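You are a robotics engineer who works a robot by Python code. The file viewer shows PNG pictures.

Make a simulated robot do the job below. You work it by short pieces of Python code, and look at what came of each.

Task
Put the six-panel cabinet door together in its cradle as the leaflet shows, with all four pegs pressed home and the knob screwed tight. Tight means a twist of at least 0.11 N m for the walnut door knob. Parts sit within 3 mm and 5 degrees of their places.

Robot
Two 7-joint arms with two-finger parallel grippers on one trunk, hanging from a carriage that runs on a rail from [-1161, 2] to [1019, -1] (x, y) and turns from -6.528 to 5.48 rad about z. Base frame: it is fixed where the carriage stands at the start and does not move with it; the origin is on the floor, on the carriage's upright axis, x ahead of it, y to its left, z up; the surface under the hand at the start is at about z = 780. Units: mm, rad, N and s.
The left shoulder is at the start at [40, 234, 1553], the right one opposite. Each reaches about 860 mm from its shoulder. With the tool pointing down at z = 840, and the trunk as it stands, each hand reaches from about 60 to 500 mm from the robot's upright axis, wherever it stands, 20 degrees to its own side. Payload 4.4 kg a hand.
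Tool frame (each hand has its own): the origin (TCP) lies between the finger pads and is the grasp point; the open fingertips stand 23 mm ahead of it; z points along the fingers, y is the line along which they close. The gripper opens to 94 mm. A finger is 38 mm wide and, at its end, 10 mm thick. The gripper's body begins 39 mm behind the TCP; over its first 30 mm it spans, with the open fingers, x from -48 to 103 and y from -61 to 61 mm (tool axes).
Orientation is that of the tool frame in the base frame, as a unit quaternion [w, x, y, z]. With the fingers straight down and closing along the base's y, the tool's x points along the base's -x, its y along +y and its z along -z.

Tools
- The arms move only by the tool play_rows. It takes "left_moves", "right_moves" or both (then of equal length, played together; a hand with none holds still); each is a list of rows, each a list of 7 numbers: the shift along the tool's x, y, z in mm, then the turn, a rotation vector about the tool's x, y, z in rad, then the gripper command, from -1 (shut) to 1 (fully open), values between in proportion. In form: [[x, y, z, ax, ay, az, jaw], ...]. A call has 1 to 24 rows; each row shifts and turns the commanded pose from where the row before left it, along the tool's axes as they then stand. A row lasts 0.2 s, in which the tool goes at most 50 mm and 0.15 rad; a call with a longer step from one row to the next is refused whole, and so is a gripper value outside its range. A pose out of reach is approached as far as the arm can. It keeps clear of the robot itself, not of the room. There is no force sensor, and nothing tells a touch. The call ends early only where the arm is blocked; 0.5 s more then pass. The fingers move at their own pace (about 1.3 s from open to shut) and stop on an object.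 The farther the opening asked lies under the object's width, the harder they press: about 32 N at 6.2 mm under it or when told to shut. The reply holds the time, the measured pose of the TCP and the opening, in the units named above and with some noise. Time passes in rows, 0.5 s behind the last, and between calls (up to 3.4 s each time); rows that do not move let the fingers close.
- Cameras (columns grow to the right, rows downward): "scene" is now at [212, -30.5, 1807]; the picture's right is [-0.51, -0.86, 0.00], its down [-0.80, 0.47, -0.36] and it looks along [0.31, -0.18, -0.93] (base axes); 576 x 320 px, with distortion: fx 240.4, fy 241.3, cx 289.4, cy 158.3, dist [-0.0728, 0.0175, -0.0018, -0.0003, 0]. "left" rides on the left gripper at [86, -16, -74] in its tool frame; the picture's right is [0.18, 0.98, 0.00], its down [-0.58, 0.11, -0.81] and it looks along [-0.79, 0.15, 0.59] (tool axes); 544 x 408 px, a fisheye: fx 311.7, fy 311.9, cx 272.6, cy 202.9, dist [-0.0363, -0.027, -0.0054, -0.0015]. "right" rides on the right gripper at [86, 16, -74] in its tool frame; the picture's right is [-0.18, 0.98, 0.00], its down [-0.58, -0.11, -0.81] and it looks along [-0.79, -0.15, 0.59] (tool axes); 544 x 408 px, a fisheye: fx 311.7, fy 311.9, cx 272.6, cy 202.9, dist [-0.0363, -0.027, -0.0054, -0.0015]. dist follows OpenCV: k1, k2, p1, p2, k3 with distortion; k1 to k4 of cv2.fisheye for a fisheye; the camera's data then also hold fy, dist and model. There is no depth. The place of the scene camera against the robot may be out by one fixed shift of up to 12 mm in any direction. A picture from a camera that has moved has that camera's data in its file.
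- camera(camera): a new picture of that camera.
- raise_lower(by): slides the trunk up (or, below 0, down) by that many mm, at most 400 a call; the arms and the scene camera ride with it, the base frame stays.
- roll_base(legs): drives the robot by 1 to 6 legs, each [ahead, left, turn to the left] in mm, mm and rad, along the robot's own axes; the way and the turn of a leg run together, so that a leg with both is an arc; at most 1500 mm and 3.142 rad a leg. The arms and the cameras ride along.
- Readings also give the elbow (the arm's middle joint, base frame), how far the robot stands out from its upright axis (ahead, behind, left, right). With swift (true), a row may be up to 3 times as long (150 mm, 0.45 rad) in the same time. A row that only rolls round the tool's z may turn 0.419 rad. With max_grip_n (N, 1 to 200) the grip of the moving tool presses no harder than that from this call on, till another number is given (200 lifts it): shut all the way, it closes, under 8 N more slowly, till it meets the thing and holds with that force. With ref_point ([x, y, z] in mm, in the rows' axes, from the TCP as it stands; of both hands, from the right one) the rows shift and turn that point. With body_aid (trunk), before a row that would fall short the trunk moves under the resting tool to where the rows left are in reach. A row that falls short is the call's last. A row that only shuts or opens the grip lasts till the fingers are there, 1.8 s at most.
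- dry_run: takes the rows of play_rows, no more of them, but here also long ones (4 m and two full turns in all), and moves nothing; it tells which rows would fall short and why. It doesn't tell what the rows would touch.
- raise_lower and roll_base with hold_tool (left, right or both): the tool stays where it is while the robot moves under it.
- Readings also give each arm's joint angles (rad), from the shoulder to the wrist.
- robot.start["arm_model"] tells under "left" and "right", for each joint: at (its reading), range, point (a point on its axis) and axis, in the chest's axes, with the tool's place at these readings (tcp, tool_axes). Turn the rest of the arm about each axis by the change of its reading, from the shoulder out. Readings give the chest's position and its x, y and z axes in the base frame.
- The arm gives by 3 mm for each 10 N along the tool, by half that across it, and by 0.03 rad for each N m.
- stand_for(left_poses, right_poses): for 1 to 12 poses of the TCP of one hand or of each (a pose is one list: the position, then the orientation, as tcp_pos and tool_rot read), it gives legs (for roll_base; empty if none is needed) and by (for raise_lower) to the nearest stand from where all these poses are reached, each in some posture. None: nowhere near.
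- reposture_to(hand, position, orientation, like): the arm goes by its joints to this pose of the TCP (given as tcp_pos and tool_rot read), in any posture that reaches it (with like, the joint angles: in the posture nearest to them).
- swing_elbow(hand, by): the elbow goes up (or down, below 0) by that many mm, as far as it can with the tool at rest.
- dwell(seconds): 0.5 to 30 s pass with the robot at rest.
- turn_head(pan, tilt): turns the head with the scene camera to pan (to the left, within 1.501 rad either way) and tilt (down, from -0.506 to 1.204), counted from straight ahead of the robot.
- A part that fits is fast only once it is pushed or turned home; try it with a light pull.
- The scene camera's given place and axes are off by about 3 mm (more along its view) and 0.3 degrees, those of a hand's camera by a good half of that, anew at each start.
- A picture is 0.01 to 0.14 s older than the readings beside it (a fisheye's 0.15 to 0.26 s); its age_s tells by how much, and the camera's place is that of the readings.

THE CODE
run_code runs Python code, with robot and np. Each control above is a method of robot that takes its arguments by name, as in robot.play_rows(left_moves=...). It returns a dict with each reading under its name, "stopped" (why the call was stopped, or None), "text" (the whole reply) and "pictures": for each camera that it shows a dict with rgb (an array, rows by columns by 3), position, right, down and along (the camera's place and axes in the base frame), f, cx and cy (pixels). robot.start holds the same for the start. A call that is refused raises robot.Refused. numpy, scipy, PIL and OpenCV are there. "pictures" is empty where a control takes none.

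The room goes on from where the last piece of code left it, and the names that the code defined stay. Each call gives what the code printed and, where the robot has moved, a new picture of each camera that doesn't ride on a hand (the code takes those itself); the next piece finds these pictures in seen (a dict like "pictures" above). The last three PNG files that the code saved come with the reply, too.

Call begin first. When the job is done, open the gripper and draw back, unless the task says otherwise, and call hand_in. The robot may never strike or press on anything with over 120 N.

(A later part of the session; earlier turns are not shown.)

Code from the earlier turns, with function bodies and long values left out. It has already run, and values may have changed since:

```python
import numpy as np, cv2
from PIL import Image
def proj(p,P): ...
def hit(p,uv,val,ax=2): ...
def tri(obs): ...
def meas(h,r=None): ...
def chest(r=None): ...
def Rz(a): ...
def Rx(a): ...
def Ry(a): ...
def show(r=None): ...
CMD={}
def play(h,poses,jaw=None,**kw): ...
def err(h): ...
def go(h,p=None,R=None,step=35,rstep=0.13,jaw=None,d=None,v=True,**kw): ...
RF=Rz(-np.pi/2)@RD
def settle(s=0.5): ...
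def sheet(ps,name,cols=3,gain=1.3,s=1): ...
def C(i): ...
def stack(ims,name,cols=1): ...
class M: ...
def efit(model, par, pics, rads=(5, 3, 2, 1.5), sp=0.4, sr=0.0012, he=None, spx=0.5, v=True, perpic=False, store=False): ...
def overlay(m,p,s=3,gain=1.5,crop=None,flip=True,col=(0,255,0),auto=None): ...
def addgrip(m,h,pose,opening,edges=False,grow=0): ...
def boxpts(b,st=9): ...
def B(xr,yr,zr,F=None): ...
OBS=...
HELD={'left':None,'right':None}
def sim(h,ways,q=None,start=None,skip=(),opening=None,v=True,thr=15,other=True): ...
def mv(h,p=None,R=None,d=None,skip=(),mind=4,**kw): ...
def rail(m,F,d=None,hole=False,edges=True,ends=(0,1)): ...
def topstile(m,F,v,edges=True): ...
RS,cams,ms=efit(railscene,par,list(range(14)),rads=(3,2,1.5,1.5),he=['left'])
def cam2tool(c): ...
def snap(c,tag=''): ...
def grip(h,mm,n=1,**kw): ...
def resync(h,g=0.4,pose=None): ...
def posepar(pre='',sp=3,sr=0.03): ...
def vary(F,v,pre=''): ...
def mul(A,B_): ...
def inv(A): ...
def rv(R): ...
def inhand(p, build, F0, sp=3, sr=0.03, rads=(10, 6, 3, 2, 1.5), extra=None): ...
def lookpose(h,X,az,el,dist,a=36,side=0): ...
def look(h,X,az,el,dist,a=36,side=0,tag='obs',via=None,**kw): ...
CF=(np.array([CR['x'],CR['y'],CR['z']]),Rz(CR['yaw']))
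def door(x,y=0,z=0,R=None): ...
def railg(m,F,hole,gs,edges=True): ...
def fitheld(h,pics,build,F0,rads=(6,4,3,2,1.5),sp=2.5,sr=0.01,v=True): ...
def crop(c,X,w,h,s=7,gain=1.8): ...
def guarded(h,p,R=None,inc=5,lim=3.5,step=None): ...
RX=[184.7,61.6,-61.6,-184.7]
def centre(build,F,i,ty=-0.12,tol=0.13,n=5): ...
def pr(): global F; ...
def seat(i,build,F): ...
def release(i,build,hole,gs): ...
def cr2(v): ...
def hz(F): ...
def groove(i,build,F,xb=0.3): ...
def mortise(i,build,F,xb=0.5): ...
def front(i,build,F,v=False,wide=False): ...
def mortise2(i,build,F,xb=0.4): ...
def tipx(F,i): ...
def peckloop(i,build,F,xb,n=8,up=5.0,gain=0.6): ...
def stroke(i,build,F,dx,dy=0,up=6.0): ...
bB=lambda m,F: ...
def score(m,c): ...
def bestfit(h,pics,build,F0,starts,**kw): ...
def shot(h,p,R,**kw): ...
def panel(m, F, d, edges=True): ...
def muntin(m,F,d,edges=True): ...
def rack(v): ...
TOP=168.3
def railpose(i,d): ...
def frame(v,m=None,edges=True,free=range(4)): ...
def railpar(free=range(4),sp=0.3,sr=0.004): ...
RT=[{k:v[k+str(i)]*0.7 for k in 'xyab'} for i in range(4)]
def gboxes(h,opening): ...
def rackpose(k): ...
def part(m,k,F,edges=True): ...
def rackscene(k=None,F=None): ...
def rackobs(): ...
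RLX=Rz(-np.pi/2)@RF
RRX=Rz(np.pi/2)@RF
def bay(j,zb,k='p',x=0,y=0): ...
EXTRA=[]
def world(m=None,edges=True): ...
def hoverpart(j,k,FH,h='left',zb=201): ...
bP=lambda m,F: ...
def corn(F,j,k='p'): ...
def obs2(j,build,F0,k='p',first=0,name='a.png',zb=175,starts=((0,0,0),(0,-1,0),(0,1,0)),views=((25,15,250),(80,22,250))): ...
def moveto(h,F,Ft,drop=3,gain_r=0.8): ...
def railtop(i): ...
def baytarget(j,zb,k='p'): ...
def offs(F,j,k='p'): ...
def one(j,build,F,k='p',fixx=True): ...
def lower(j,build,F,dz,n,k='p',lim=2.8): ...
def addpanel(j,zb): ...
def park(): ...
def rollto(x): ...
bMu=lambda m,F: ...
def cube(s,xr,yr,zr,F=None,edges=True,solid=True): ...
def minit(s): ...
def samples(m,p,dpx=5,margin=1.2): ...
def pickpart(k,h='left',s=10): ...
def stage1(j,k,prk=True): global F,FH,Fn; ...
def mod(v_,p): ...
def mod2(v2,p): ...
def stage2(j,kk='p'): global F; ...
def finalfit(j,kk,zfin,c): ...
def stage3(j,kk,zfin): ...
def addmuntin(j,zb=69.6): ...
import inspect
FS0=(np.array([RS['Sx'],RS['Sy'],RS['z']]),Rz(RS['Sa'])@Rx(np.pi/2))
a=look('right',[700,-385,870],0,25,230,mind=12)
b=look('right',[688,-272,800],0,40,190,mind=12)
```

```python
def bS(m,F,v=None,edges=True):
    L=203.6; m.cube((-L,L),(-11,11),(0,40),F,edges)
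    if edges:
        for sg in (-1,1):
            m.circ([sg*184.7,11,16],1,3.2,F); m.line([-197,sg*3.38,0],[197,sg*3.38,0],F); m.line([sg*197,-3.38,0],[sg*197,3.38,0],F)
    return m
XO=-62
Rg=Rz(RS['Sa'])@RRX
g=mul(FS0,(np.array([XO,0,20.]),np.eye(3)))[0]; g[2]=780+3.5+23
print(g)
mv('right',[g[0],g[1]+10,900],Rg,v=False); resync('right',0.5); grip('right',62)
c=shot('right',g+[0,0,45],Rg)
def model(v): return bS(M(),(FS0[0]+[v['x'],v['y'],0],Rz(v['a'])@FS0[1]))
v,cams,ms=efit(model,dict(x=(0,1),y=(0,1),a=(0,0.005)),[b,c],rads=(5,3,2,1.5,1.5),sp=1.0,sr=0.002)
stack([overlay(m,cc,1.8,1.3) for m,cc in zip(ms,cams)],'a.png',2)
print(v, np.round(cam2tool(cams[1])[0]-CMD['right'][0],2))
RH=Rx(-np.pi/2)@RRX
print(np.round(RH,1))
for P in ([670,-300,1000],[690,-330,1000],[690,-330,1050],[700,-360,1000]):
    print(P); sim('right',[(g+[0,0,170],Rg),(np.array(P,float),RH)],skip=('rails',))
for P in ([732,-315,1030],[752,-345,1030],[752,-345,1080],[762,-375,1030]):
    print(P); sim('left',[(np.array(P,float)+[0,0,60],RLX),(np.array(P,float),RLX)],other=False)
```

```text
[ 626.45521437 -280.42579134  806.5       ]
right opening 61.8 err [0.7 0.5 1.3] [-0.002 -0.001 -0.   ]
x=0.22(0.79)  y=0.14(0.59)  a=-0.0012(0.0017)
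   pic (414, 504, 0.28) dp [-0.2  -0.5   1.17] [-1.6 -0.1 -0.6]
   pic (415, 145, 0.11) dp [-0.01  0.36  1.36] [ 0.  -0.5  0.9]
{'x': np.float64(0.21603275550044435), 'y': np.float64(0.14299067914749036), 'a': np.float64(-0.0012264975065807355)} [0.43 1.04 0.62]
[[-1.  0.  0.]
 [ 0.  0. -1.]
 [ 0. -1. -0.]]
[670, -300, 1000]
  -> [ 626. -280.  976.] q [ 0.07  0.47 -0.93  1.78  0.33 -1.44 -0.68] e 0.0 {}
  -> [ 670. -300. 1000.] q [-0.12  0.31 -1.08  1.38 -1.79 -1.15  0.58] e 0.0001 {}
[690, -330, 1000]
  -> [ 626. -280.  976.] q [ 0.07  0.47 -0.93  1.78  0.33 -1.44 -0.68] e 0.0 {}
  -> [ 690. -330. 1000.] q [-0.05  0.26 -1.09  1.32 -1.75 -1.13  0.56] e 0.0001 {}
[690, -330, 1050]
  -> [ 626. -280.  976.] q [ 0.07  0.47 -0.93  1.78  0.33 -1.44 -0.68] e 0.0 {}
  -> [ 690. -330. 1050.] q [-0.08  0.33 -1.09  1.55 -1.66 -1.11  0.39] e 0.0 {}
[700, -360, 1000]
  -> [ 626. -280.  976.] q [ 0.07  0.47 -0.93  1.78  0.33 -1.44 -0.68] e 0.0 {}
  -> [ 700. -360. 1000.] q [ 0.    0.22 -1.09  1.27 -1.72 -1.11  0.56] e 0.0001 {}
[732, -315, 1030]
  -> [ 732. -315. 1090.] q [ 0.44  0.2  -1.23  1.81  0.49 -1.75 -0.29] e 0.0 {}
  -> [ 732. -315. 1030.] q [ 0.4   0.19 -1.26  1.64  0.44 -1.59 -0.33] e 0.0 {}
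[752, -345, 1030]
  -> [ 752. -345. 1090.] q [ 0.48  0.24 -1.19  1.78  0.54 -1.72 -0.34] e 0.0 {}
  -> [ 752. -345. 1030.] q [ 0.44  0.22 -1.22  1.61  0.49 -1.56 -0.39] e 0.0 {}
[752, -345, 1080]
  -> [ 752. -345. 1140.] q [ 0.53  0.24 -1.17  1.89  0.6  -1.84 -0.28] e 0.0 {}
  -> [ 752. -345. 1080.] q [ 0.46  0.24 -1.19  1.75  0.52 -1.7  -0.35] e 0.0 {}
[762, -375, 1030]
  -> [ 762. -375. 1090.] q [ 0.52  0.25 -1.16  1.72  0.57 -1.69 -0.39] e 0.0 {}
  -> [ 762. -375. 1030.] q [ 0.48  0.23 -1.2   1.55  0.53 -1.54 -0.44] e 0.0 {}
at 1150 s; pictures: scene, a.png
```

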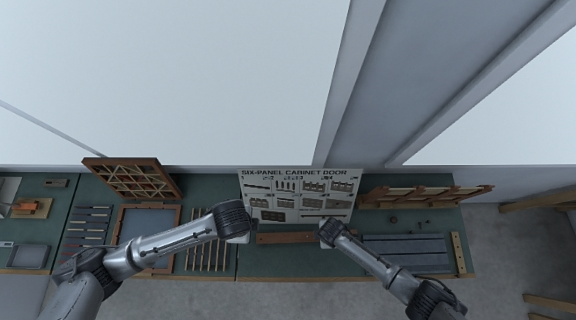

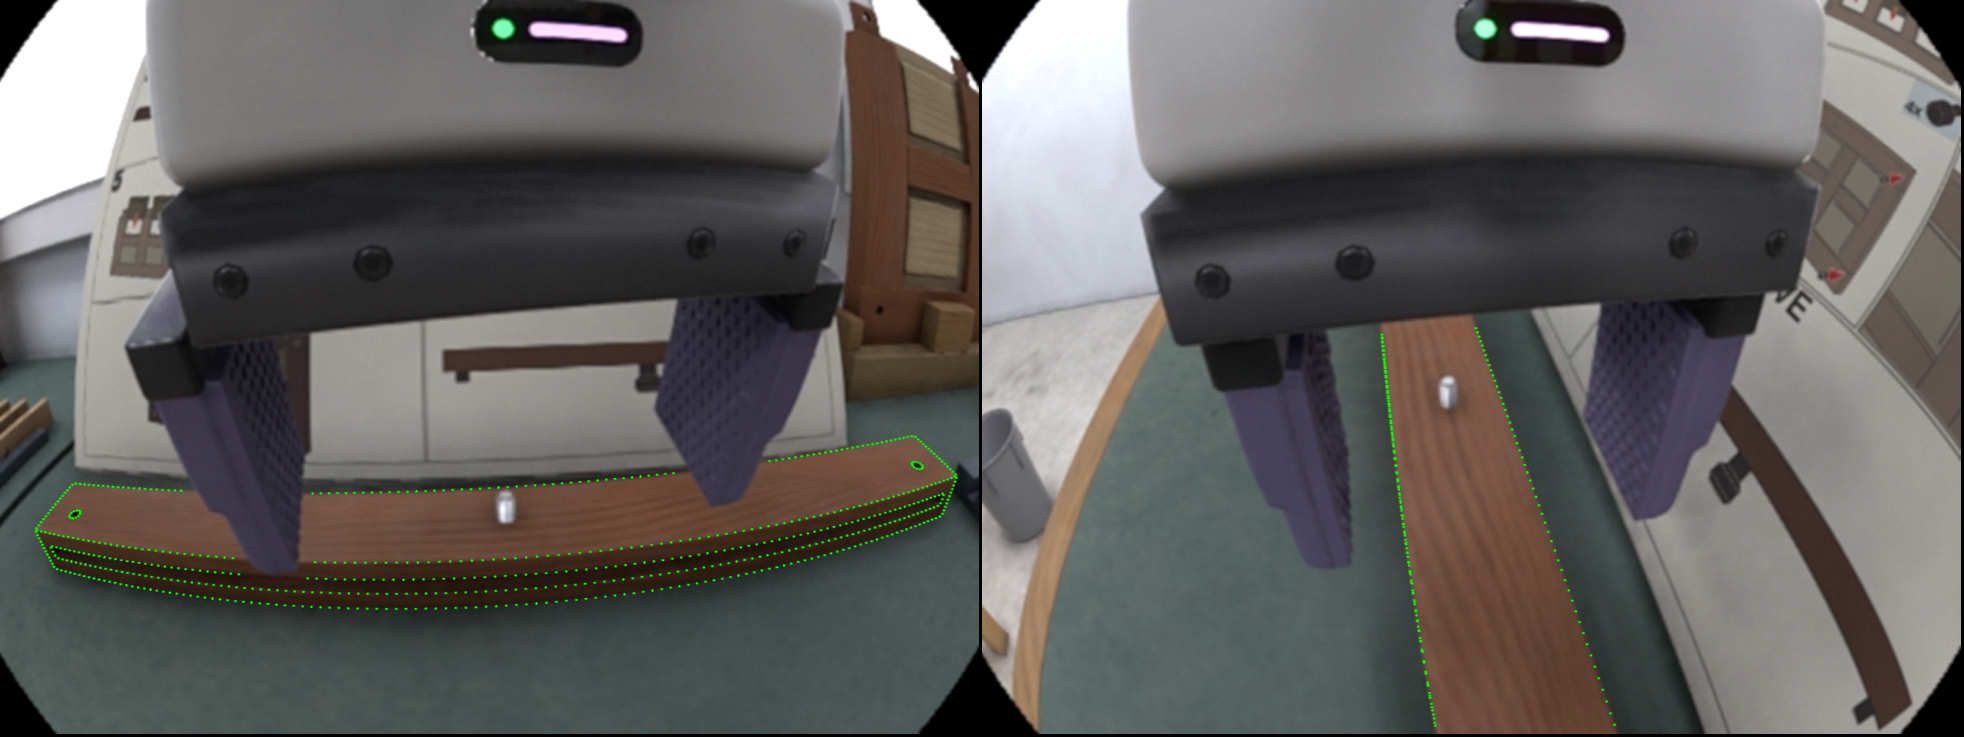

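```python
FS0=(FS0[0]+[v['x'],v['y'],0],Rz(v['a'])@FS0[1]); STUDP=(cams[0],cams[1],FS0)
Rg=Rz(RS['Sa']+v['a'])@RRX
g=mul(FS0,(np.array([XO,0,20.]),np.eye(3)))[0]; g[2]=780+3.5+23
resync('right',1.0,cam2tool(cams[1])); go('right',g+[0,0,24],Rg,v=False,step=12); guarded('right',g,inc=6)
r=grip('right',0); settle()
p1=snap('right')
guarded('right',g+[0,0,18],inc=6); settle(1.0)
p2=snap('right'); l=snap('left')
FHr=mul(inv((g,Rg)),FS0)
Fa,ca,ma,_=inhand(p1,bS,FHr,rads=(5,3,2,1.5)); Fb,cb,mb,_=inhand(p2,bS,FHr,rads=(5,3,2,1.5))
for Fx in (Fa,Fb): print(np.round(Fx[0]-FHr[0],2),np.round(rv(Fx[1]@FHr[1].T),4))
stack([overlay(ma,ca,1.7,1.3),overlay(mb,cb,1.7,1.3)],'a.png',2)
```

```text
right at [ 626.6 -280.2  806.5] err [-0.  -1.6 -0.1] [-0.002 -0.002  0.   ]
right opening 40.0 err [-0.4 -1.2 -0.8] [-0. -0.  0.]
right at [ 626.6 -280.2  824.5] err [-1.9 -1.  -1. ] [-0.     0.004  0.   ]
x=-0.00(3.00)  y=-0.78(0.48)  z=-0.65(1.09)  a=-0.0099(0.0085)  b=0.0010(0.0104)  c=0.0003(0.0046)
   pic (416, 30, 0.06) dp [-0.  0. -0.] [-0.  0.  0.]
x=0.00(3.00)  y=-0.67(0.49)  z=-0.98(1.10)  a=-0.0107(0.0084)  b=-0.0010(0.0105)  c=-0.0007(0.0047)
   pic (417, 30, 0.1) dp [-0.  0. -0.] [-0.  0.  0.]
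[-0.   -0.78 -0.65] [-0.0099  0.001   0.0003]
[ 0.   -0.67 -0.98] [-0.0107 -0.001  -0.0007]
at 1158 s; pictures: scene, a.png
```

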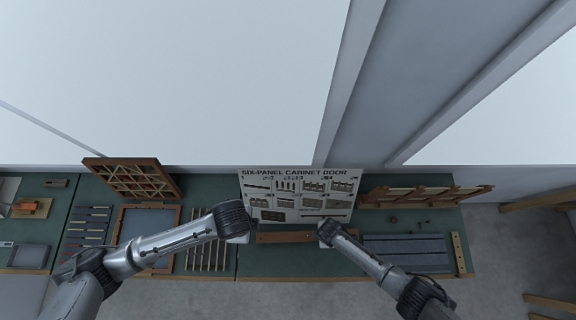

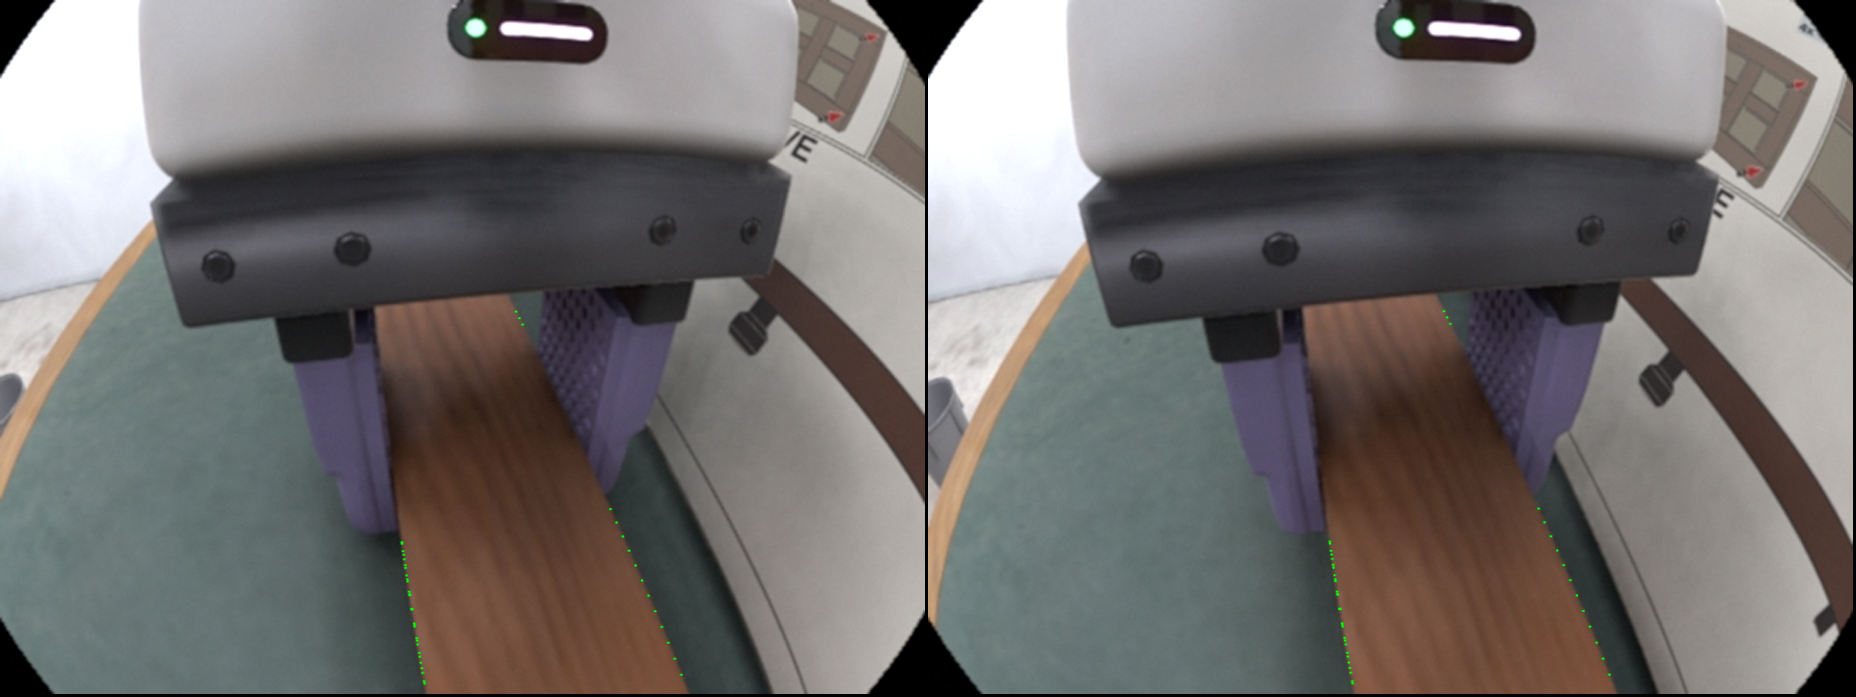

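```python
OBS.pop('rails')
HELD['right']=FHr[0]+boxpts(((-203,203),(-11,11),(0,40)))@FHr[1].T
mv('left',[890,-320,1140],RLX,v=False); resync('left',0.5); grip('left',46)
go('right',g+[0,0,150],step=20,v=False)
mv('right',[690,-330,1000],RH,step=20,rstep=0.09); settle(); resync('right',0.5)
Fs=mul(CMD['right'],FHr); print(np.round(Fs[0],1),np.round(rv(Fs[1]),3))
tp=Fs[0]+[0,0,40+23-14]
mv('left',[tp[0]+60,tp[1],tp[2]+70],v=False)
l1=shot('left',tp+[0,0,40],RLX); r1=snap('right')
m=bS(M(),Fs)
stack([overlay(m,C(l1),1.7,1.3),overlay(m,C(r1),1.7,1.3)],'a.png',2)
```

```text
left opening 46.0 err [-0.3 -0.6  0. ] [-0.     0.001 -0.   ]
right cmd [ 690. -330. 1000.] err [-0.5 -0.8 -0.8] [-0.003 -0.001  0.007] open 40.0
[ 752.  -345.6  979.7] [-0.001 -0.001  0.004]
at 1169 s; pictures: scene, a.png
```

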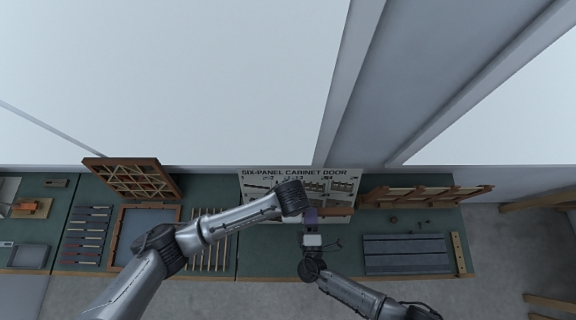

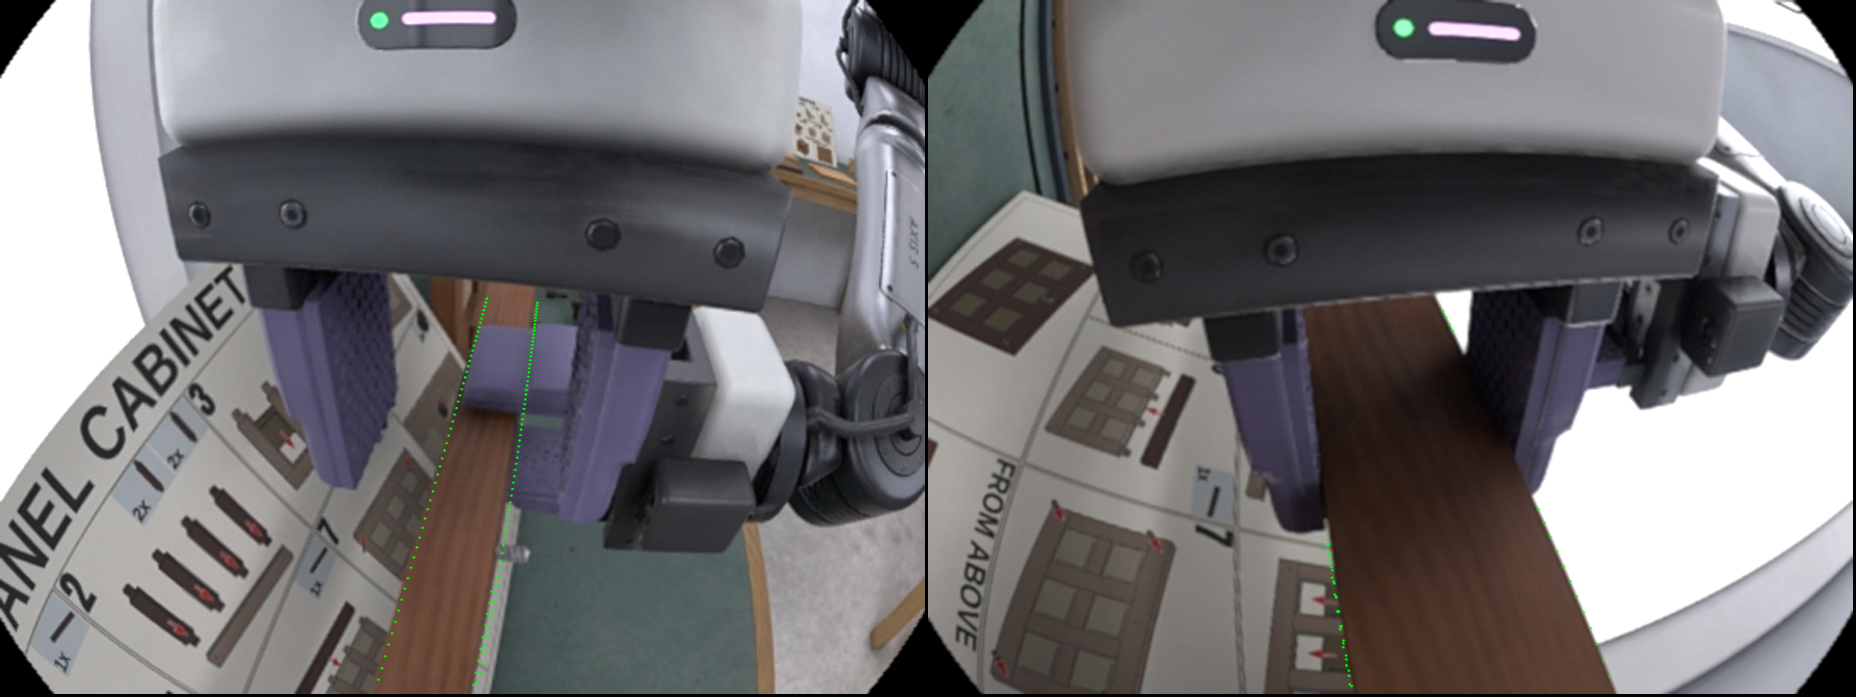

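```python
def blob(c,X,rad=14,thr=0.55):
    u=proj(c,np.array(X,float)); x0,y0=np.round(u).astype(int); w=c['rgb'][y0-rad:y0+rad+1,x0-rad:x0+rad+1].astype(float)[...,2]
    return w,(x0-rad,y0-rad)
ims=[]
for cc in STUDP[:2]:
    m=M(); 
    for yy,rr in ((11,3),(20,3),(22,2.2)): m.circ([0,yy,20],1,rr,STUDP[2],n=16)
    ims.append(overlay(m,cc,14,1.0,auto=(mul(STUDP[2],(np.array([0,16,20.]),np.eye(3)))[0],20,20)))
v,cams,ms=efit(lambda v:addgrip(bS(M(),vary(Fs,v)),'right',l1['tools']['right'],40,grow=3) or None,posepar('',1.5,0.005),[l1],rads=(5,3,2,1.5),sp=1e-3,sr=1e-6) if False else (None,None,None)
def mod(v):
    m=bS(M(),vary(Fs,v)); addgrip(m,'right',l1['tools']['right'],40,grow=3); return m
v,cams,ms=efit(mod,posepar('',1.5,0.005),[l1],rads=(5,3,2,1.5),sp=1e-3,sr=1e-6); Fs2=vary(Fs,v)
m=ms[0]
for yy,rr in ((11,3),(20,3),(22,2.2)): m.circ([0,yy,20],1,rr,Fs2,n=16)
ims.append(overlay(m,cams[0],14,1.3,auto=(mul(Fs2,(np.array([0,16,20.]),np.eye(3)))[0],20,20)))
stack(ims,'a.png',3); print(np.round(cam2tool(cams[0])[0]-CMD['left'][0],2))
```

```text
x=0.01(1.50)  y=-1.41(0.13)  z=-1.35(0.84)  a=0.0005(0.0035)  b=0.0002(0.0049)  c=0.0018(0.0021)
   pic (419, 54, 0.19) dp [-0.  0.  0.] [ 0.  0. -0.]
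[ 0.27  0.45 -1.06]
at 1169 s; pictures: a.png
```

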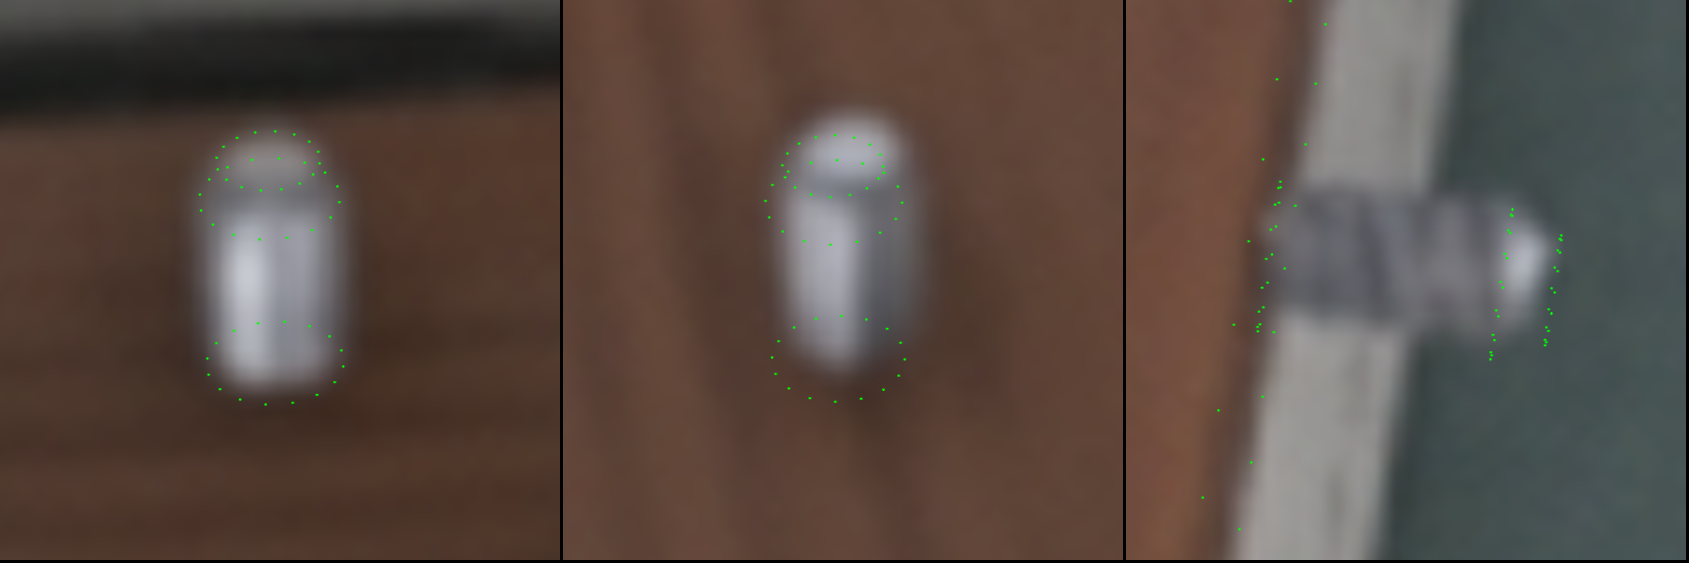

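```python
tp=Fs2[0]+[0,0,49.3]; RL=Fs2[1]@RLX
resync('left',1.0,cam2tool(cams[0])); sim('left',[(tp,RL)])
go('left',tp+[0,0,20],RL,v=False,step=10); guarded('left',tp,inc=5)
r=grip('left',0); settle(); print(err('right'))
l2=snap('left'); r2=snap('right')
assert 20<r['left_opening']<23
sheet([l2,r2],'a.png',2,1.3,1.6)
```

```text
-> [ 752. -347. 1028.] q [ 0.45  0.22 -1.23  1.6   0.49 -1.55 -0.38] e 0.0 {}
left at [ 752.  -347.  1027.7] err [0.2 1.2 0.6] [0.003 0.005 0.001]
left opening 21.5 err [0.1 1.6 0.6] [0.003 0.005 0.001]
(array([-0.1, -0.7, -0.4]), array([-0.001, -0.001,  0.004]))
at 1174 s; pictures: scene, a.png
```

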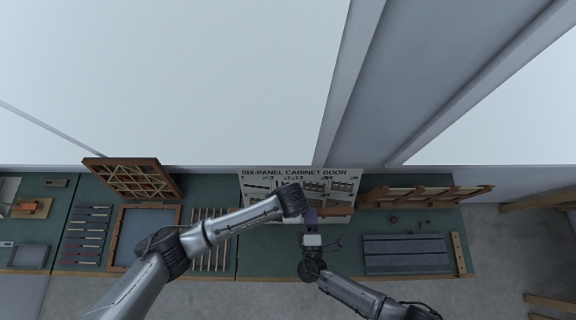

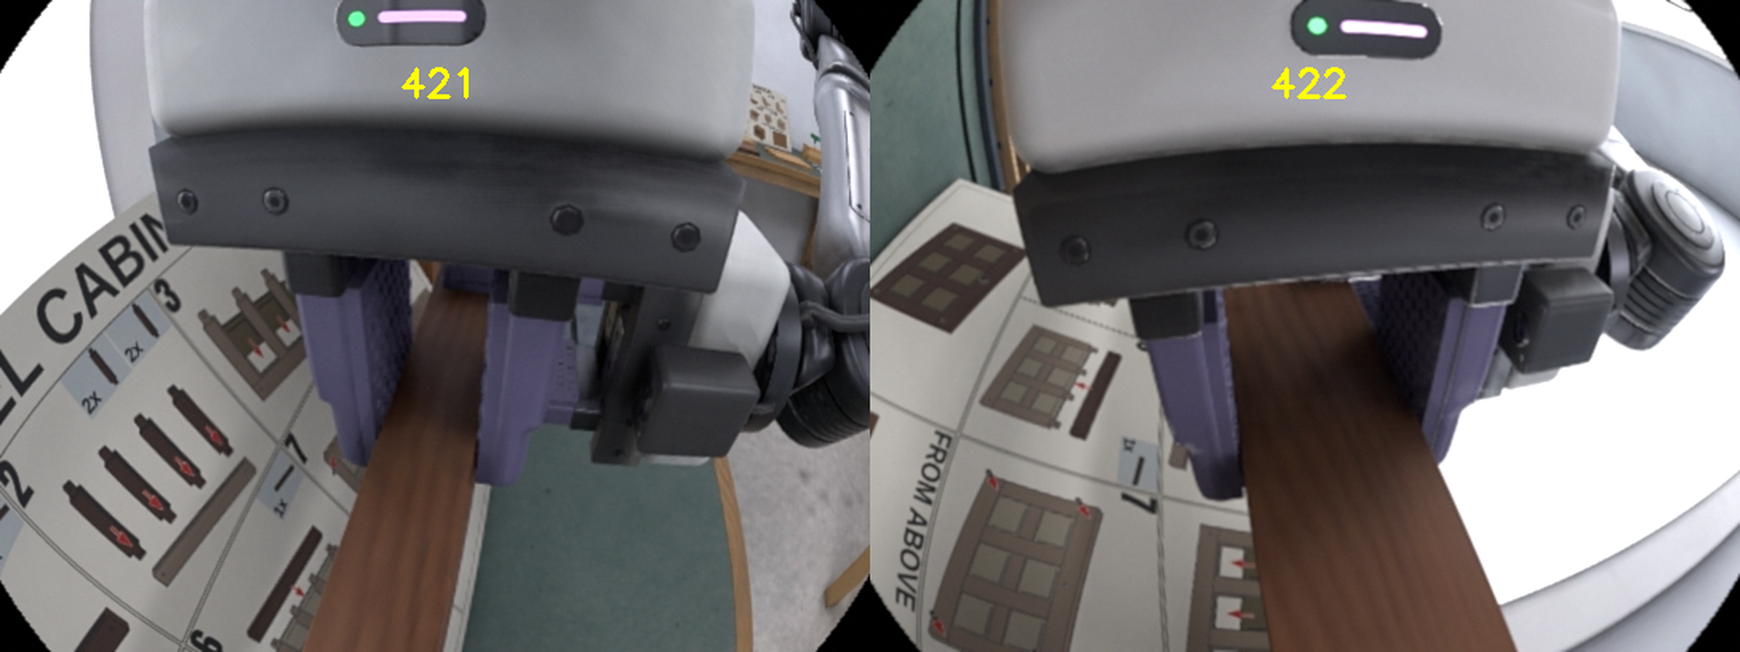

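```python
grip('right',54); settle(); HELD['right']=None
FHs=mul(inv(CMD['left']),Fs2)
HELD['left']=FHs[0]+boxpts(((-203,203),(-11,11),(0,40)))@FHs[1].T
guarded('right',CMD['right'][0]+[0,50,0],inc=12)
go('right',d=[-70,40,-30],v=False); grip('right',94)
print(err('left'))
go('left',d=[0,0,90],step=20,v=False); settle()
Fs=mul(CMD['left'],FHs); print(np.round(Fs[0],1))
for X,az,el,d in ((Fs[0]+[-130,0,0],10,-35,210),(Fs[0]+[-130,0,0],10,-60,200),(Fs[0]+[-130,0,0],10,-75,200)):
    p,R=lookpose('right',X,az,el,d); print(np.round(p),np.round(R[:,2],2)); sim('right',[(p,R)])
```

```text
right opening 53.5 err [ 0.  -0.6 -0.4] [-0.001 -0.001  0.004]
right at [ 689.9 -280.5  999.6] err [0.3 0.  0.2] [-0.001 -0.001  0.004]
right opening 93.7 err [-0.2 -1.5 -1.2] [-0.001 -0.001 -0.002]
(array([ 0.1,  0.4, -0.4]), array([0.003, 0.005, 0.001]))
[ 752.  -347.  1068.4]
[ 601. -257. 1035.] [ 0.34 -0.94 -0.02]
  -> [ 601. -257. 1035.] q [-0.05  0.7  -1.31  1.66 -1.8  -1.06  2.27] e 0.0 {}
[ 603. -286. 1008.] [ 0.4  -0.82  0.41]
  -> [ 603. -286. 1008.] q [ 0.14  0.51 -1.49  1.15 -2.12 -1.5   2.67] e 0.0 {}
[ 601. -305.  993.] [ 0.48 -0.61  0.63]
  -> [ 601. -305.  993.] q [ 0.27  0.31 -1.66  0.66 -2.19 -1.87  2.99] e 0.0002 {}
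at 1182 s; pictures: scene
```

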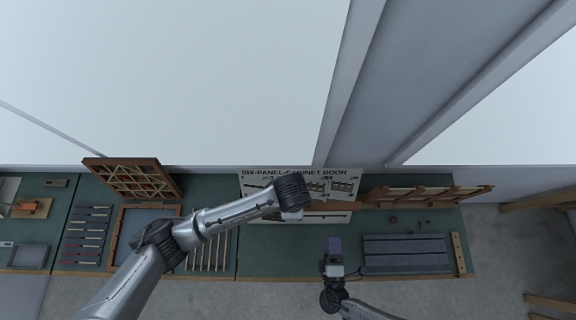

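```python
b0=chest()[0][0]
mv('right',[b0-215,-220,1010],v=False); mv('right',[b0-230,-230,1060],RF,v=False); resync('right',0.5)
mv('left',[b0+122,-320,1135],RLX,step=20,v=False); resync('left',0.5)
rollto(150)
def sT(zb,b=0,x=0,y=0,c=0): return door(x,y,zb,Rz(c)@Ry(b))
tp=mul(sT(207),inv(FHs))
mv('left',tp[0]+[0,0,15],tp[1],step=15,v=False); resync('left',0.4); mv('left',tp[0],tp[1],step=5); settle()
JR=door(-140,0,200)[0]; JM=door(0,0,200)[0]; JL=door(150,0,200)[0]
for X,az,el,d in ((JR,20,5,230),(JR,75,5,230),(JR,85,-5,230),(JM,0,0,260),(JL,10,0,240),(JL,-20,0,240),(JL,45,0,240),(JL,-45,0,240)):
    p,R=lookpose('right',X,az,el,d); print(az,el,np.round(p),np.round(R[:,2],2)); sim('right',[(p,R)])
```

```text
base [154.1, -2.0, -1.566] stopped None
left cmd [ 257.9 -418.  1106.7] err [ 0.5 -0.3 -0.4] [ 0.     0.    -0.003] open 21.5
20 5 [  78. -313. 1085.] [ 0.35 -0.67 -0.66]
  -> [  78. -313. 1085.] q [-0.28  0.37 -0.68  2.08 -0.19 -0.81  0.38] e 0.0 {}
75 5 [   9. -391. 1085.] [ 0.75 -0.09 -0.66]
  -> [   9. -391. 1085.] q [ 0.14  0.65 -0.67  1.77  1.32 -0.94 -1.07] e 0.0 {}
85 -5 [   2. -410. 1065.] [ 0.86  0.04 -0.52]
  -> [   2. -410. 1065.] q [ 0.2   0.56 -0.61  1.5   1.64 -1.1  -1.52] e 0.0 {}
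0 0 [ 256. -273. 1075.] [ 0.11 -0.8  -0.59]
  -> [ 256. -273. 1075.] q [-0.27 -0.07 -0.98  1.7  -1.03 -1.    1.04] e 0.0 {}
10 0 [ 384. -296. 1075.] [ 0.25 -0.77 -0.59]
  -> [ 384. -296. 1075.] q [-0.04 -0.28 -1.12  1.34 -0.95 -0.99  1.07] e 0.0 {}
-20 0 [ 448. -300. 1075.] [-0.17 -0.79 -0.59]
  -> [ 448. -300. 1075.] q [ 0.41 -0.4  -1.72  0.79 -0.45 -1.78  1.75] e 0.4672 {'other': 12.8}
45 0 [ 318. -331. 1075.] [ 0.65 -0.49 -0.59]
  -> [ 318. -331. 1075.] q [ 0.07  0.02 -1.03  1.62 -0.07 -0.7   0.17] e 0.0 {'other': 13.0}
-45 0 [ 494. -328. 1075.] [-0.49 -0.65 -0.59]
  -> [ 494. -328. 1075.] q [ 0.52 -0.4  -1.8   0.61 -0.08 -1.93  2.11] e 0.9063 {'other': 6.1}
at 1197 s; pictures: scene
```

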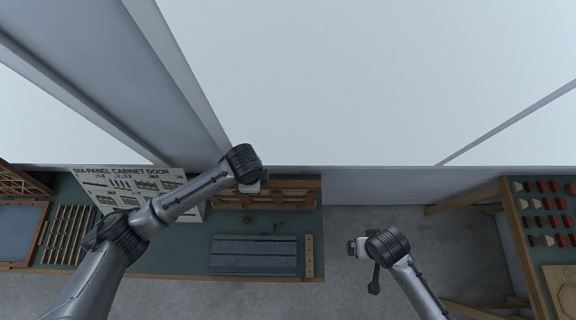

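```python
OBS['tstile']=B((-204,204),(-11,11),(0,40),sT(200)); 
Fs=mul(CMD['left'],FHs)
VW={'end':(door(-150,0,198)[0],80,-6,235),'r':(door(-140,0,198)[0],25,-8,235),'l':(door(150,0,198)[0],35,-8,250),'m':(door(0,0,198)[0],5,-5,270)}
def vw(k,**kw):
    X,az,el,d=VW[k]; return look('right',X,az,el,d,mind=10,**kw)
pe=vw('end'); pr=vw('r'); pl=vw('l',via=[200,-270,1060])
def tens(F): return np.array([mul(inv(F),(railtop(i)+[0,0,26.1],np.eye(3)))[0]-[RX[i],0,0] for i in range(4)])*-1
F,cams,ms=bestfit('left',[pe,pr,pl],bS,Fs,[(0,0,0),(0,-1.5,1),(0,1.5,1),(1.5,0,-1),(-1.5,0,-1)],rads=(5,4,3,2,1.5),sr=0.007,sp=1.5)
print(np.round(tens(F),2),np.round(rv(F[1]@CF[1].T),4))
stack([overlay(m,c,3.2,1.4,auto=(VW[k][0],135,75)) for k,m,c in zip(['end','r','l'],ms,cams)],'a.png',2)
```

```text
Traceback (most recent call last):
  File "code82", line 6, in world
    m=frame({},m,edges,free=())
  File "code80", line 17, in frame
    d={k:RT[i][k]+(v[k+str(i)] if i in free else 0) for k in 'xyab'}; railg(m,railpose(i,d),i in(0,3),GS[i],edges)
                                                                      ~~~~~^^^^^^^^^^^^^^^^^^^^^^^^^^^^^^^^^^^^^^^
  File "code30", line 3, in railg
    rail(m,F,RL,hole,edges)
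    ~~~~^^^^^^^^^^^^^^^^^^^
  File "code24", line 4, in rail
    d=d or RL; w=d['w']/2; t=d['t']/2; L=d['L']
      ^^^^^^^
ValueError: The truth value of an array with more than one element is ambiguous. Use a.any() or a.all()
at 1207 s; pictures: scene
```

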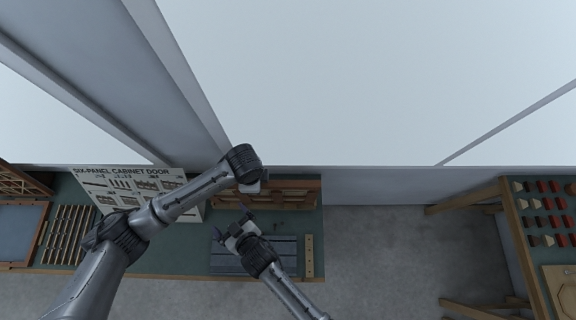

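```python
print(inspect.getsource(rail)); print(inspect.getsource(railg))
import gc
cands=[o for o in gc.get_objects() if isinstance(o,dict) and 'tw' in o and 'tl' in o and len(o)<14]
print(cands[:6])
import types
mine={'a','b','c','v','g','l','m','r','p','R','X','J','Rg','RH','XO','tp','ims','cc','f','VW','vw','tens','sT','mod','blob','bS','RL','P','Fs','Fa','Fb','JR','JM','JL','d','az','el','b0','pe','pr','pl','model','FS0'}
import dis
for n,o in list(globals().items()):
    if isinstance(o,types.FunctionType):
        def gl(co):
            s={i.argval for i in dis.get_instructions(co) if i.opname=='LOAD_GLOBAL'}
            for k in co.co_consts:
                if isinstance(k,types.CodeType): s|=gl(k)
            return s
        u=gl(o.__code__)&mine
        if u: print(n,u)
```

```text
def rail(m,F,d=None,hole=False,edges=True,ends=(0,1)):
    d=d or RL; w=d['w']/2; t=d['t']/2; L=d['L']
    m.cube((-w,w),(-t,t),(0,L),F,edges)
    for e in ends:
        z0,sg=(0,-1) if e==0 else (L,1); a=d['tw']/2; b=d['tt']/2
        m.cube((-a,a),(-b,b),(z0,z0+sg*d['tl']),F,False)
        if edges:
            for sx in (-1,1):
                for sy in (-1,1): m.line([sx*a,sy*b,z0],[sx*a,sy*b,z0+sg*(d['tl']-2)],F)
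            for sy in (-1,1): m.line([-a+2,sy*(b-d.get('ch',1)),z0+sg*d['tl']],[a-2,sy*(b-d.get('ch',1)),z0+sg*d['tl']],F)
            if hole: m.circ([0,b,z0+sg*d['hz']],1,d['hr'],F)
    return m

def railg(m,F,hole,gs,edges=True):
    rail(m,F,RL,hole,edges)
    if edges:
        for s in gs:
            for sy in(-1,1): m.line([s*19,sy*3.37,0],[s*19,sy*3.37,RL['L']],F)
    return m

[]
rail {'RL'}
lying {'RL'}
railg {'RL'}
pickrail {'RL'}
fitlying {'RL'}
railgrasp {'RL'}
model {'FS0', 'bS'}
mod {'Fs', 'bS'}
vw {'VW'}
at 1207 s; pictures: none, as the robot has not moved
```

```python
RL=dict(L=168.3,w=37.95,t=21.8,tl=26.1,tw=23.9,tt=5.7,hz=16.1,hr=3.3,ch=0.7)
F,cams,ms=bestfit('left',[pe,pr,pl],bS,Fs,[(0,0,0),(0,-1.5,1),(0,1.5,1),(1.5,0,-1),(-1.5,0,-1)],rads=(5,4,3,2,1.5),sr=0.007,sp=1.5)
print(np.round(tens(F),2),np.round(rv(F[1]@CF[1].T),4))
stack([overlay(m,c,3.2,1.4,auto=(VW[k][0],135,75)) for k,m,c in zip(['end','r','l'],ms,cams)],'a.png',2)
```

```text
scores [(np.float64(0.65), [1.4, -0.7, 207.8]), (np.float64(0.65), [1.3, -0.7, 207.8]), (np.float64(0.65), [1.3, -0.6, 207.8]), (np.float64(0.65), [1.3, -0.6, 207.8]), (np.float64(0.65), [1.3, -0.7, 207.8])]
[[ 1.17 -0.97 14.22]
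 [ 1.3  -0.89 13.66]
 [ 1.59 -0.66 13.1 ]
 [ 1.49 -0.13 12.54]] [ 0.0041 -0.0045 -0.0032]
at 1207 s; pictures: a.png
```

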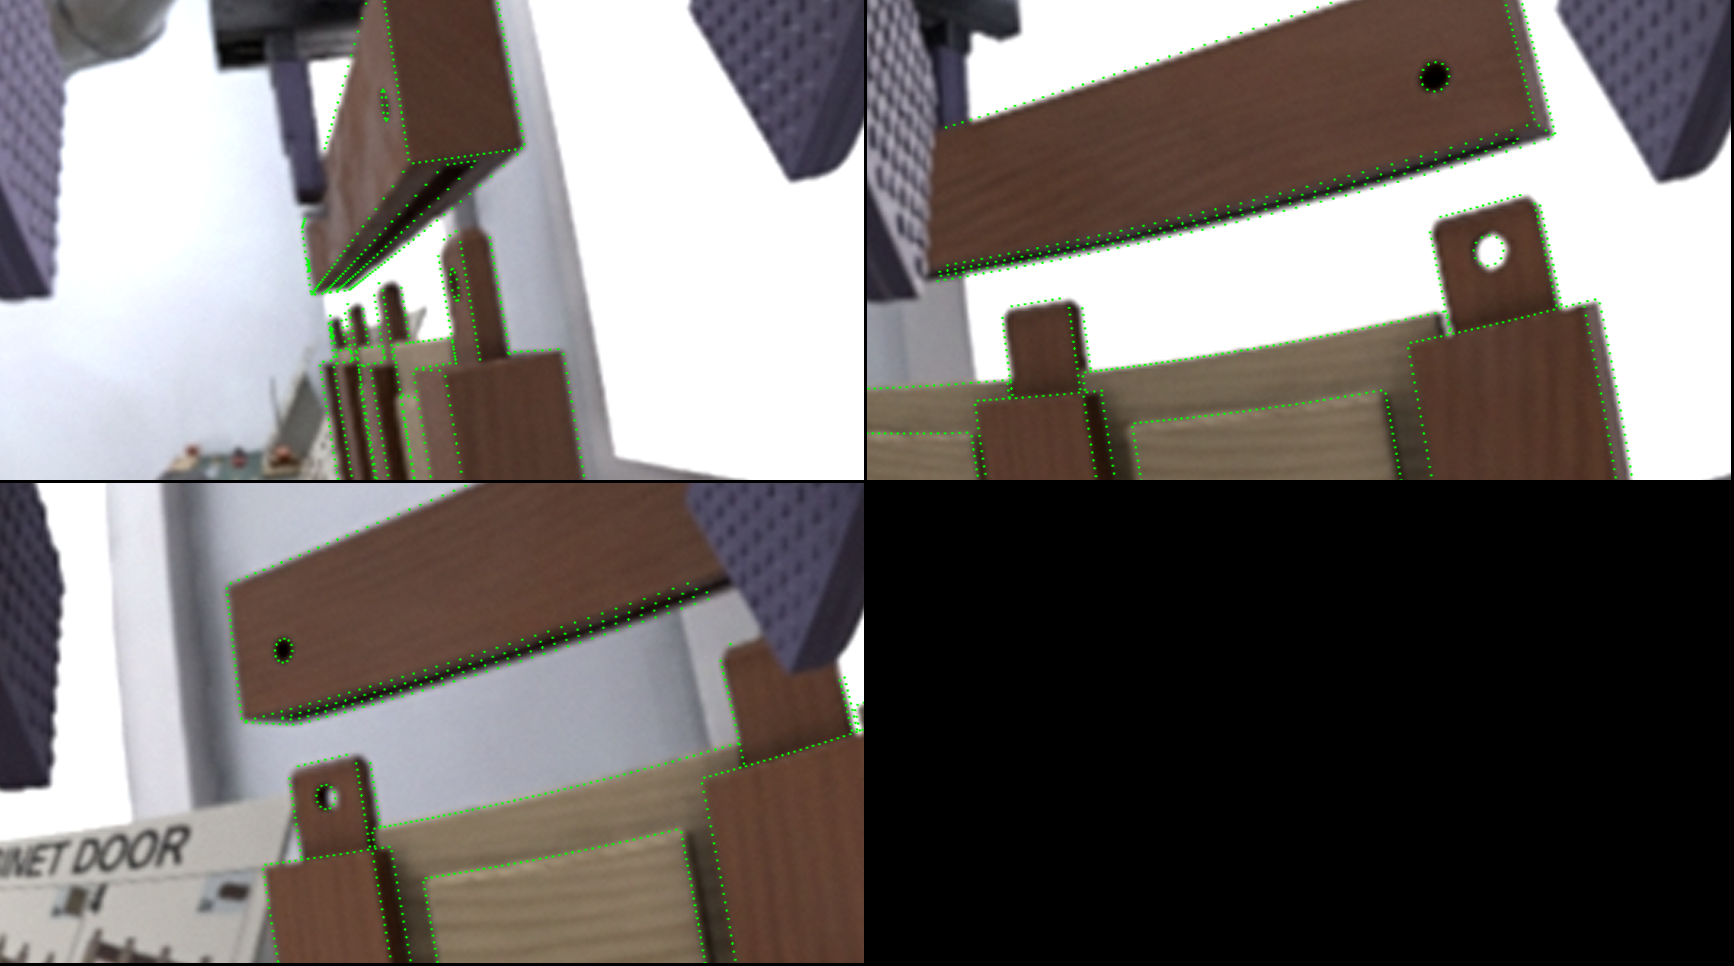

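```python
def fitS(pics,F0,rads=(3,2.5,2,1.5,1.5),sp=1.0,sr=0.004,free=True):
    def model(v_,p):
        m=frame(v_,None,True,free=range(4) if free else ())
        for f in EXTRA: f(m,True)
        bS(m,vary(F0,v_,'s')); addgrip(m,'left',p['tools']['left'],p['opens']['left'],grow=3) if p['cam']!='left' else None
        return m
    par=posepar('s',sp,sr)
    if free: par.update(railpar(sp=0.1,sr=0.003))
    v_,cams,ms=efit(model,par,pics,rads=rads,sp=1.2,sr=0.003,perpic=True,v=False); Fn=vary(F0,v_,'s')
    T=[]
    for i in range(4):
        d={k:RT[i][k]+(v_[k+str(i)] if free else 0) for k in 'xyab'}; T.append(mul(railpose(i,d),(np.array([0,0,TOP+26.1]),np.eye(3)))[0])
    o=np.array([-(mul(inv(Fn),(t,np.eye(3)))[0]-[RX[i],0,0]) for i,t in enumerate(T)])
    tt=np.array([mul(inv(CF),(t,np.eye(3)))[0]-[RX[i],0,0] for i,t in enumerate(T)])
    return Fn,cams,ms,o,tt
def rep(o,tt,Fn): print(' stile-tenon x',np.round(o[:,0],2),'y',np.round(o[:,1],2),'z',np.round(o[:,2],1),'| tenons x',np.round(tt[:,0],2),'y',np.round(tt[:,1],2),'| rot',np.round(rv(Fn[1]@CF[1].T),4))
Fn,cams,ms,o,tt=fitS([pe,pr,pl],F); rep(o,tt,Fn)
F=moveto('left',Fn,sT(198),6,1.0); settle()
pl=snap('right'); pr=vw('r',via=[200,-270,1060]); pe=vw('end')
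F,cams,ms,o,tt=fitS([pe,pr,pl],F); rep(o,tt,F)
stack([overlay(m,c,4,1.4,auto=(VW[k][0],110,55)) for k,m,c in zip(['end','r','l'],ms,cams)],'a.png',2)
```

```text
stile-tenon x [0.65 0.91 1.16 1.61] y [-0.86 -0.25 -0.32 -0.07] z [14.2 13.7 13.2 12.6] | tenons x [ 0.69  0.43  0.18 -0.28] y [ 0.1  -0.44 -0.29 -0.46] | rot [ 0.005  -0.0043 -0.0006]
 stile-tenon x [-0.53 -0.31 -0.07  0.45] y [0.09 0.7  0.58 0.66] z [3.3 3.8 4.4 4.9] | tenons x [ 0.66  0.44  0.2  -0.33] y [ 0.02 -0.53 -0.35 -0.38] | rot [-0.0016  0.0044 -0.0005]
at 1216 s; pictures: scene, a.png
```

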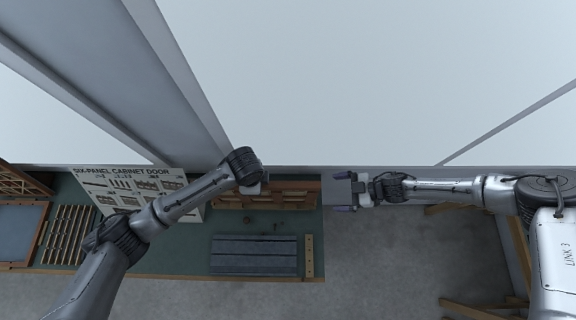

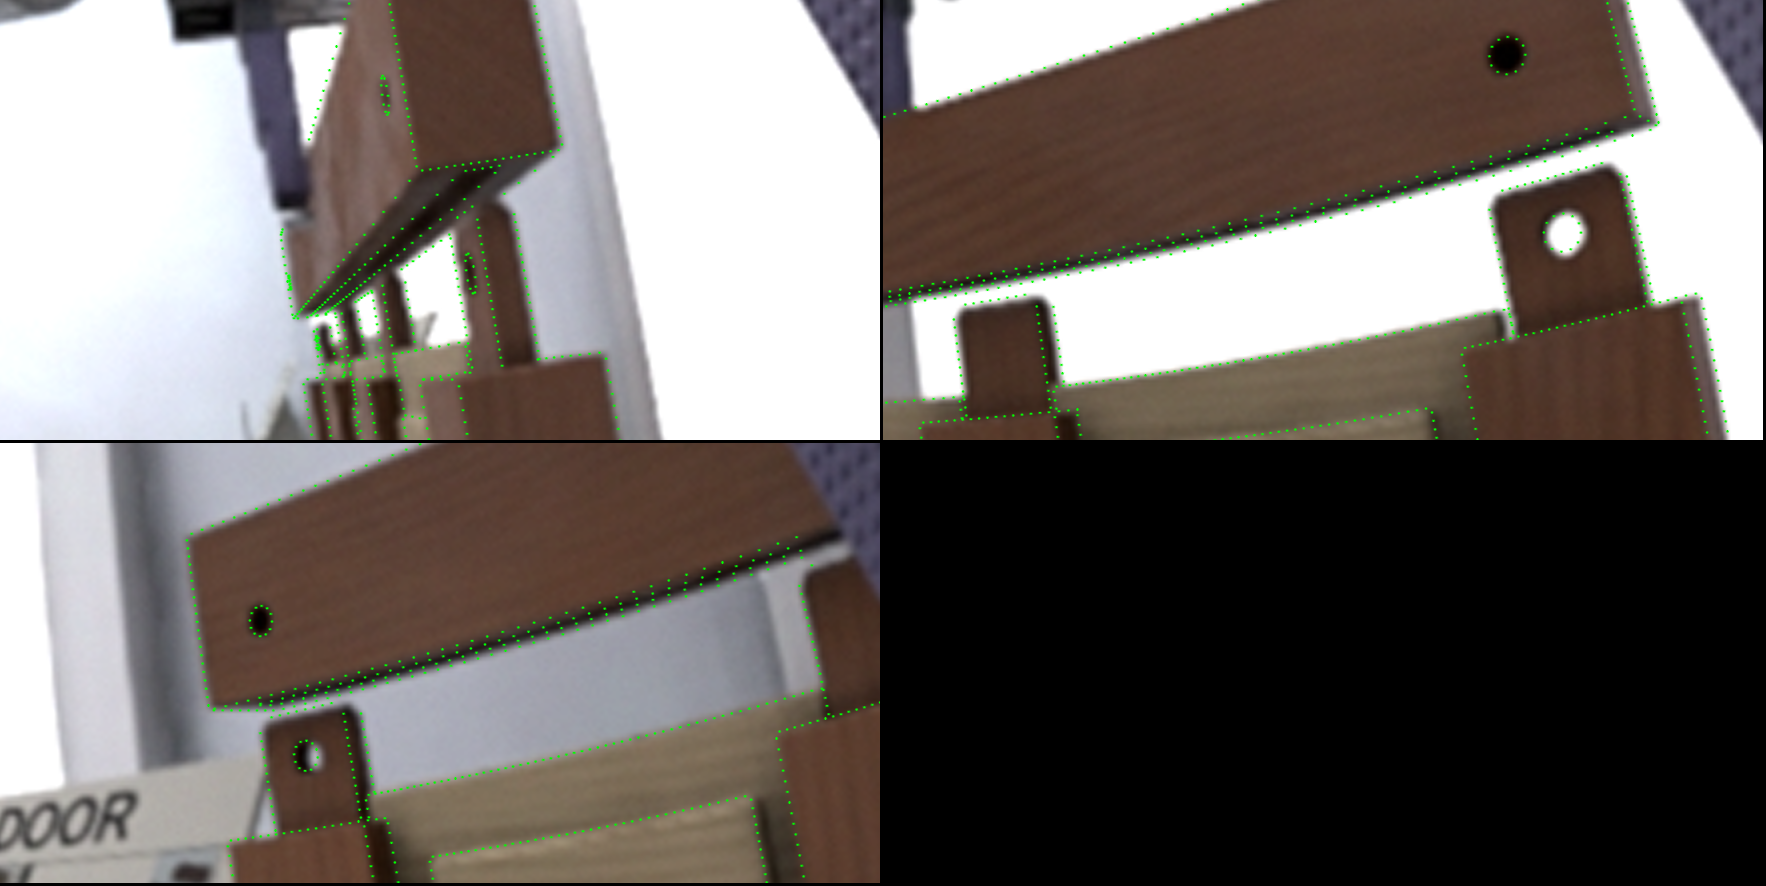

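```python
def trk(F0,pics=None,free=False):
    best=None
    for dz in (0,1.5,-1.5):
        Fn,cams,ms,o,tt=fitS(pics or [TP[0]],(F0[0]+[0,0,dz],F0[1]),free=free,sr=0.005); sc=0
        for c_,mm in zip(cams,ms):
            m_=M(); bS(m_,Fn); m_.box=mm.box; sc+=score(m_,c_)
        if best is None or sc>best[0]: best=(sc,Fn,cams,ms,o,tt)
    sc,Fn,cams,ms,o,tt=best; LASTS[:]=[cams,ms,o]
    print(' sc %.2f x'%(sc/len(cams)),np.round(o[:,0],1),'y',np.round(o[:,1],1),'z',np.round(o[:,2],1),'cmdz %.1f'%CMD['left'][0][2],'err',*err('left')); return Fn
TP=[None]; LASTS=[]
def down(F,dz,n,lim=2.5,d=(0,0,0)):
    z0=F[0][2]; c0=CMD['left'][0][2]
    for i in range(n):
        m0=meas('left')[0]; go('left',d=np.array([0,0,-dz])+(np.array(d) if i==0 else 0),step=2,v=False); TP[0]=snap('right')
        F=trk((F[0]+[0,0,(meas('left')[0]-m0)[2]],F[1])); lag=(F[0][2]-z0)-(CMD['left'][0][2]-c0)
        if lag>lim: print('lag',round(lag,1)); break
    return F
print(CMD['left'][0],F[0]); ZOFF=CMD['left'][0][2]-F[0][2]
F=down(F,1.5,7,d=(0,-0.4,0))
Image.fromarray(overlay(LASTS[1][0],LASTS[0][0],7,1.5,auto=(VW['end'][0],70,55))).save('a.png')
```

```text
[ 256.80888102 -417.02059607 1096.87838172] [ 257.99461194 -417.72710187 1048.92469689]
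 sc 0.75 x [0.7 0.9 1.1 1. ] y [0.4 0.2 0.1 0.4] z [2.5 3.3 4.1 4.9] cmdz 1095.4 err [1.2 0.4 1.2] [-0.003  0.002 -0.002]
 sc 0.77 x [1.3 1.4 1.7 1.6] y [-0.7 -0.9 -0.9 -0.6] z [1.4 2.1 2.8 3.4] cmdz 1093.9 err [-0.6  0.3  0. ] [-0.003  0.002 -0.002]
 sc 0.77 x [1.6 1.7 2.  1.9] y [-0.6 -0.8 -0.7 -0.4] z [-0.7  0.2  1.   1.9] cmdz 1092.4 err [0.3 0.2 0.1] [-0.003  0.002 -0.002]
 sc 0.72 x [1.9 2.1 2.4 2.3] y [-0.4 -0.6 -0.6 -0.3] z [-2.7 -1.7 -0.7  0.2] cmdz 1090.9 err [0.2 0.9 0.5] [-0.003  0.002 -0.002]
 sc 0.75 x [2.  2.2 2.5 2.4] y [-0.1 -0.3 -0.4 -0.2] z [-4.3 -3.6 -2.9 -2.2] cmdz 1089.4 err [-0.2  0.7  0.7] [-0.003 -0.004  0.   ]
 sc 0.75 x [2.1 2.3 2.6 2.5] y [-0.  -0.3 -0.4 -0.2] z [-5.5 -5.3 -5.1 -4.8] cmdz 1087.9 err [ 1.7 -0.5  0.5] [-0.003  0.004  0.   ]
 sc 0.78 x [2.2 2.3 2.6 2.5] y [ 0.1 -0.1 -0.2  0. ] z [-7.3 -6.6 -5.9 -5.3] cmdz 1086.4 err [ 1.   1.9 -0.5] [-0.003  0.004  0.   ]
at 1220 s; pictures: scene, a.png
```

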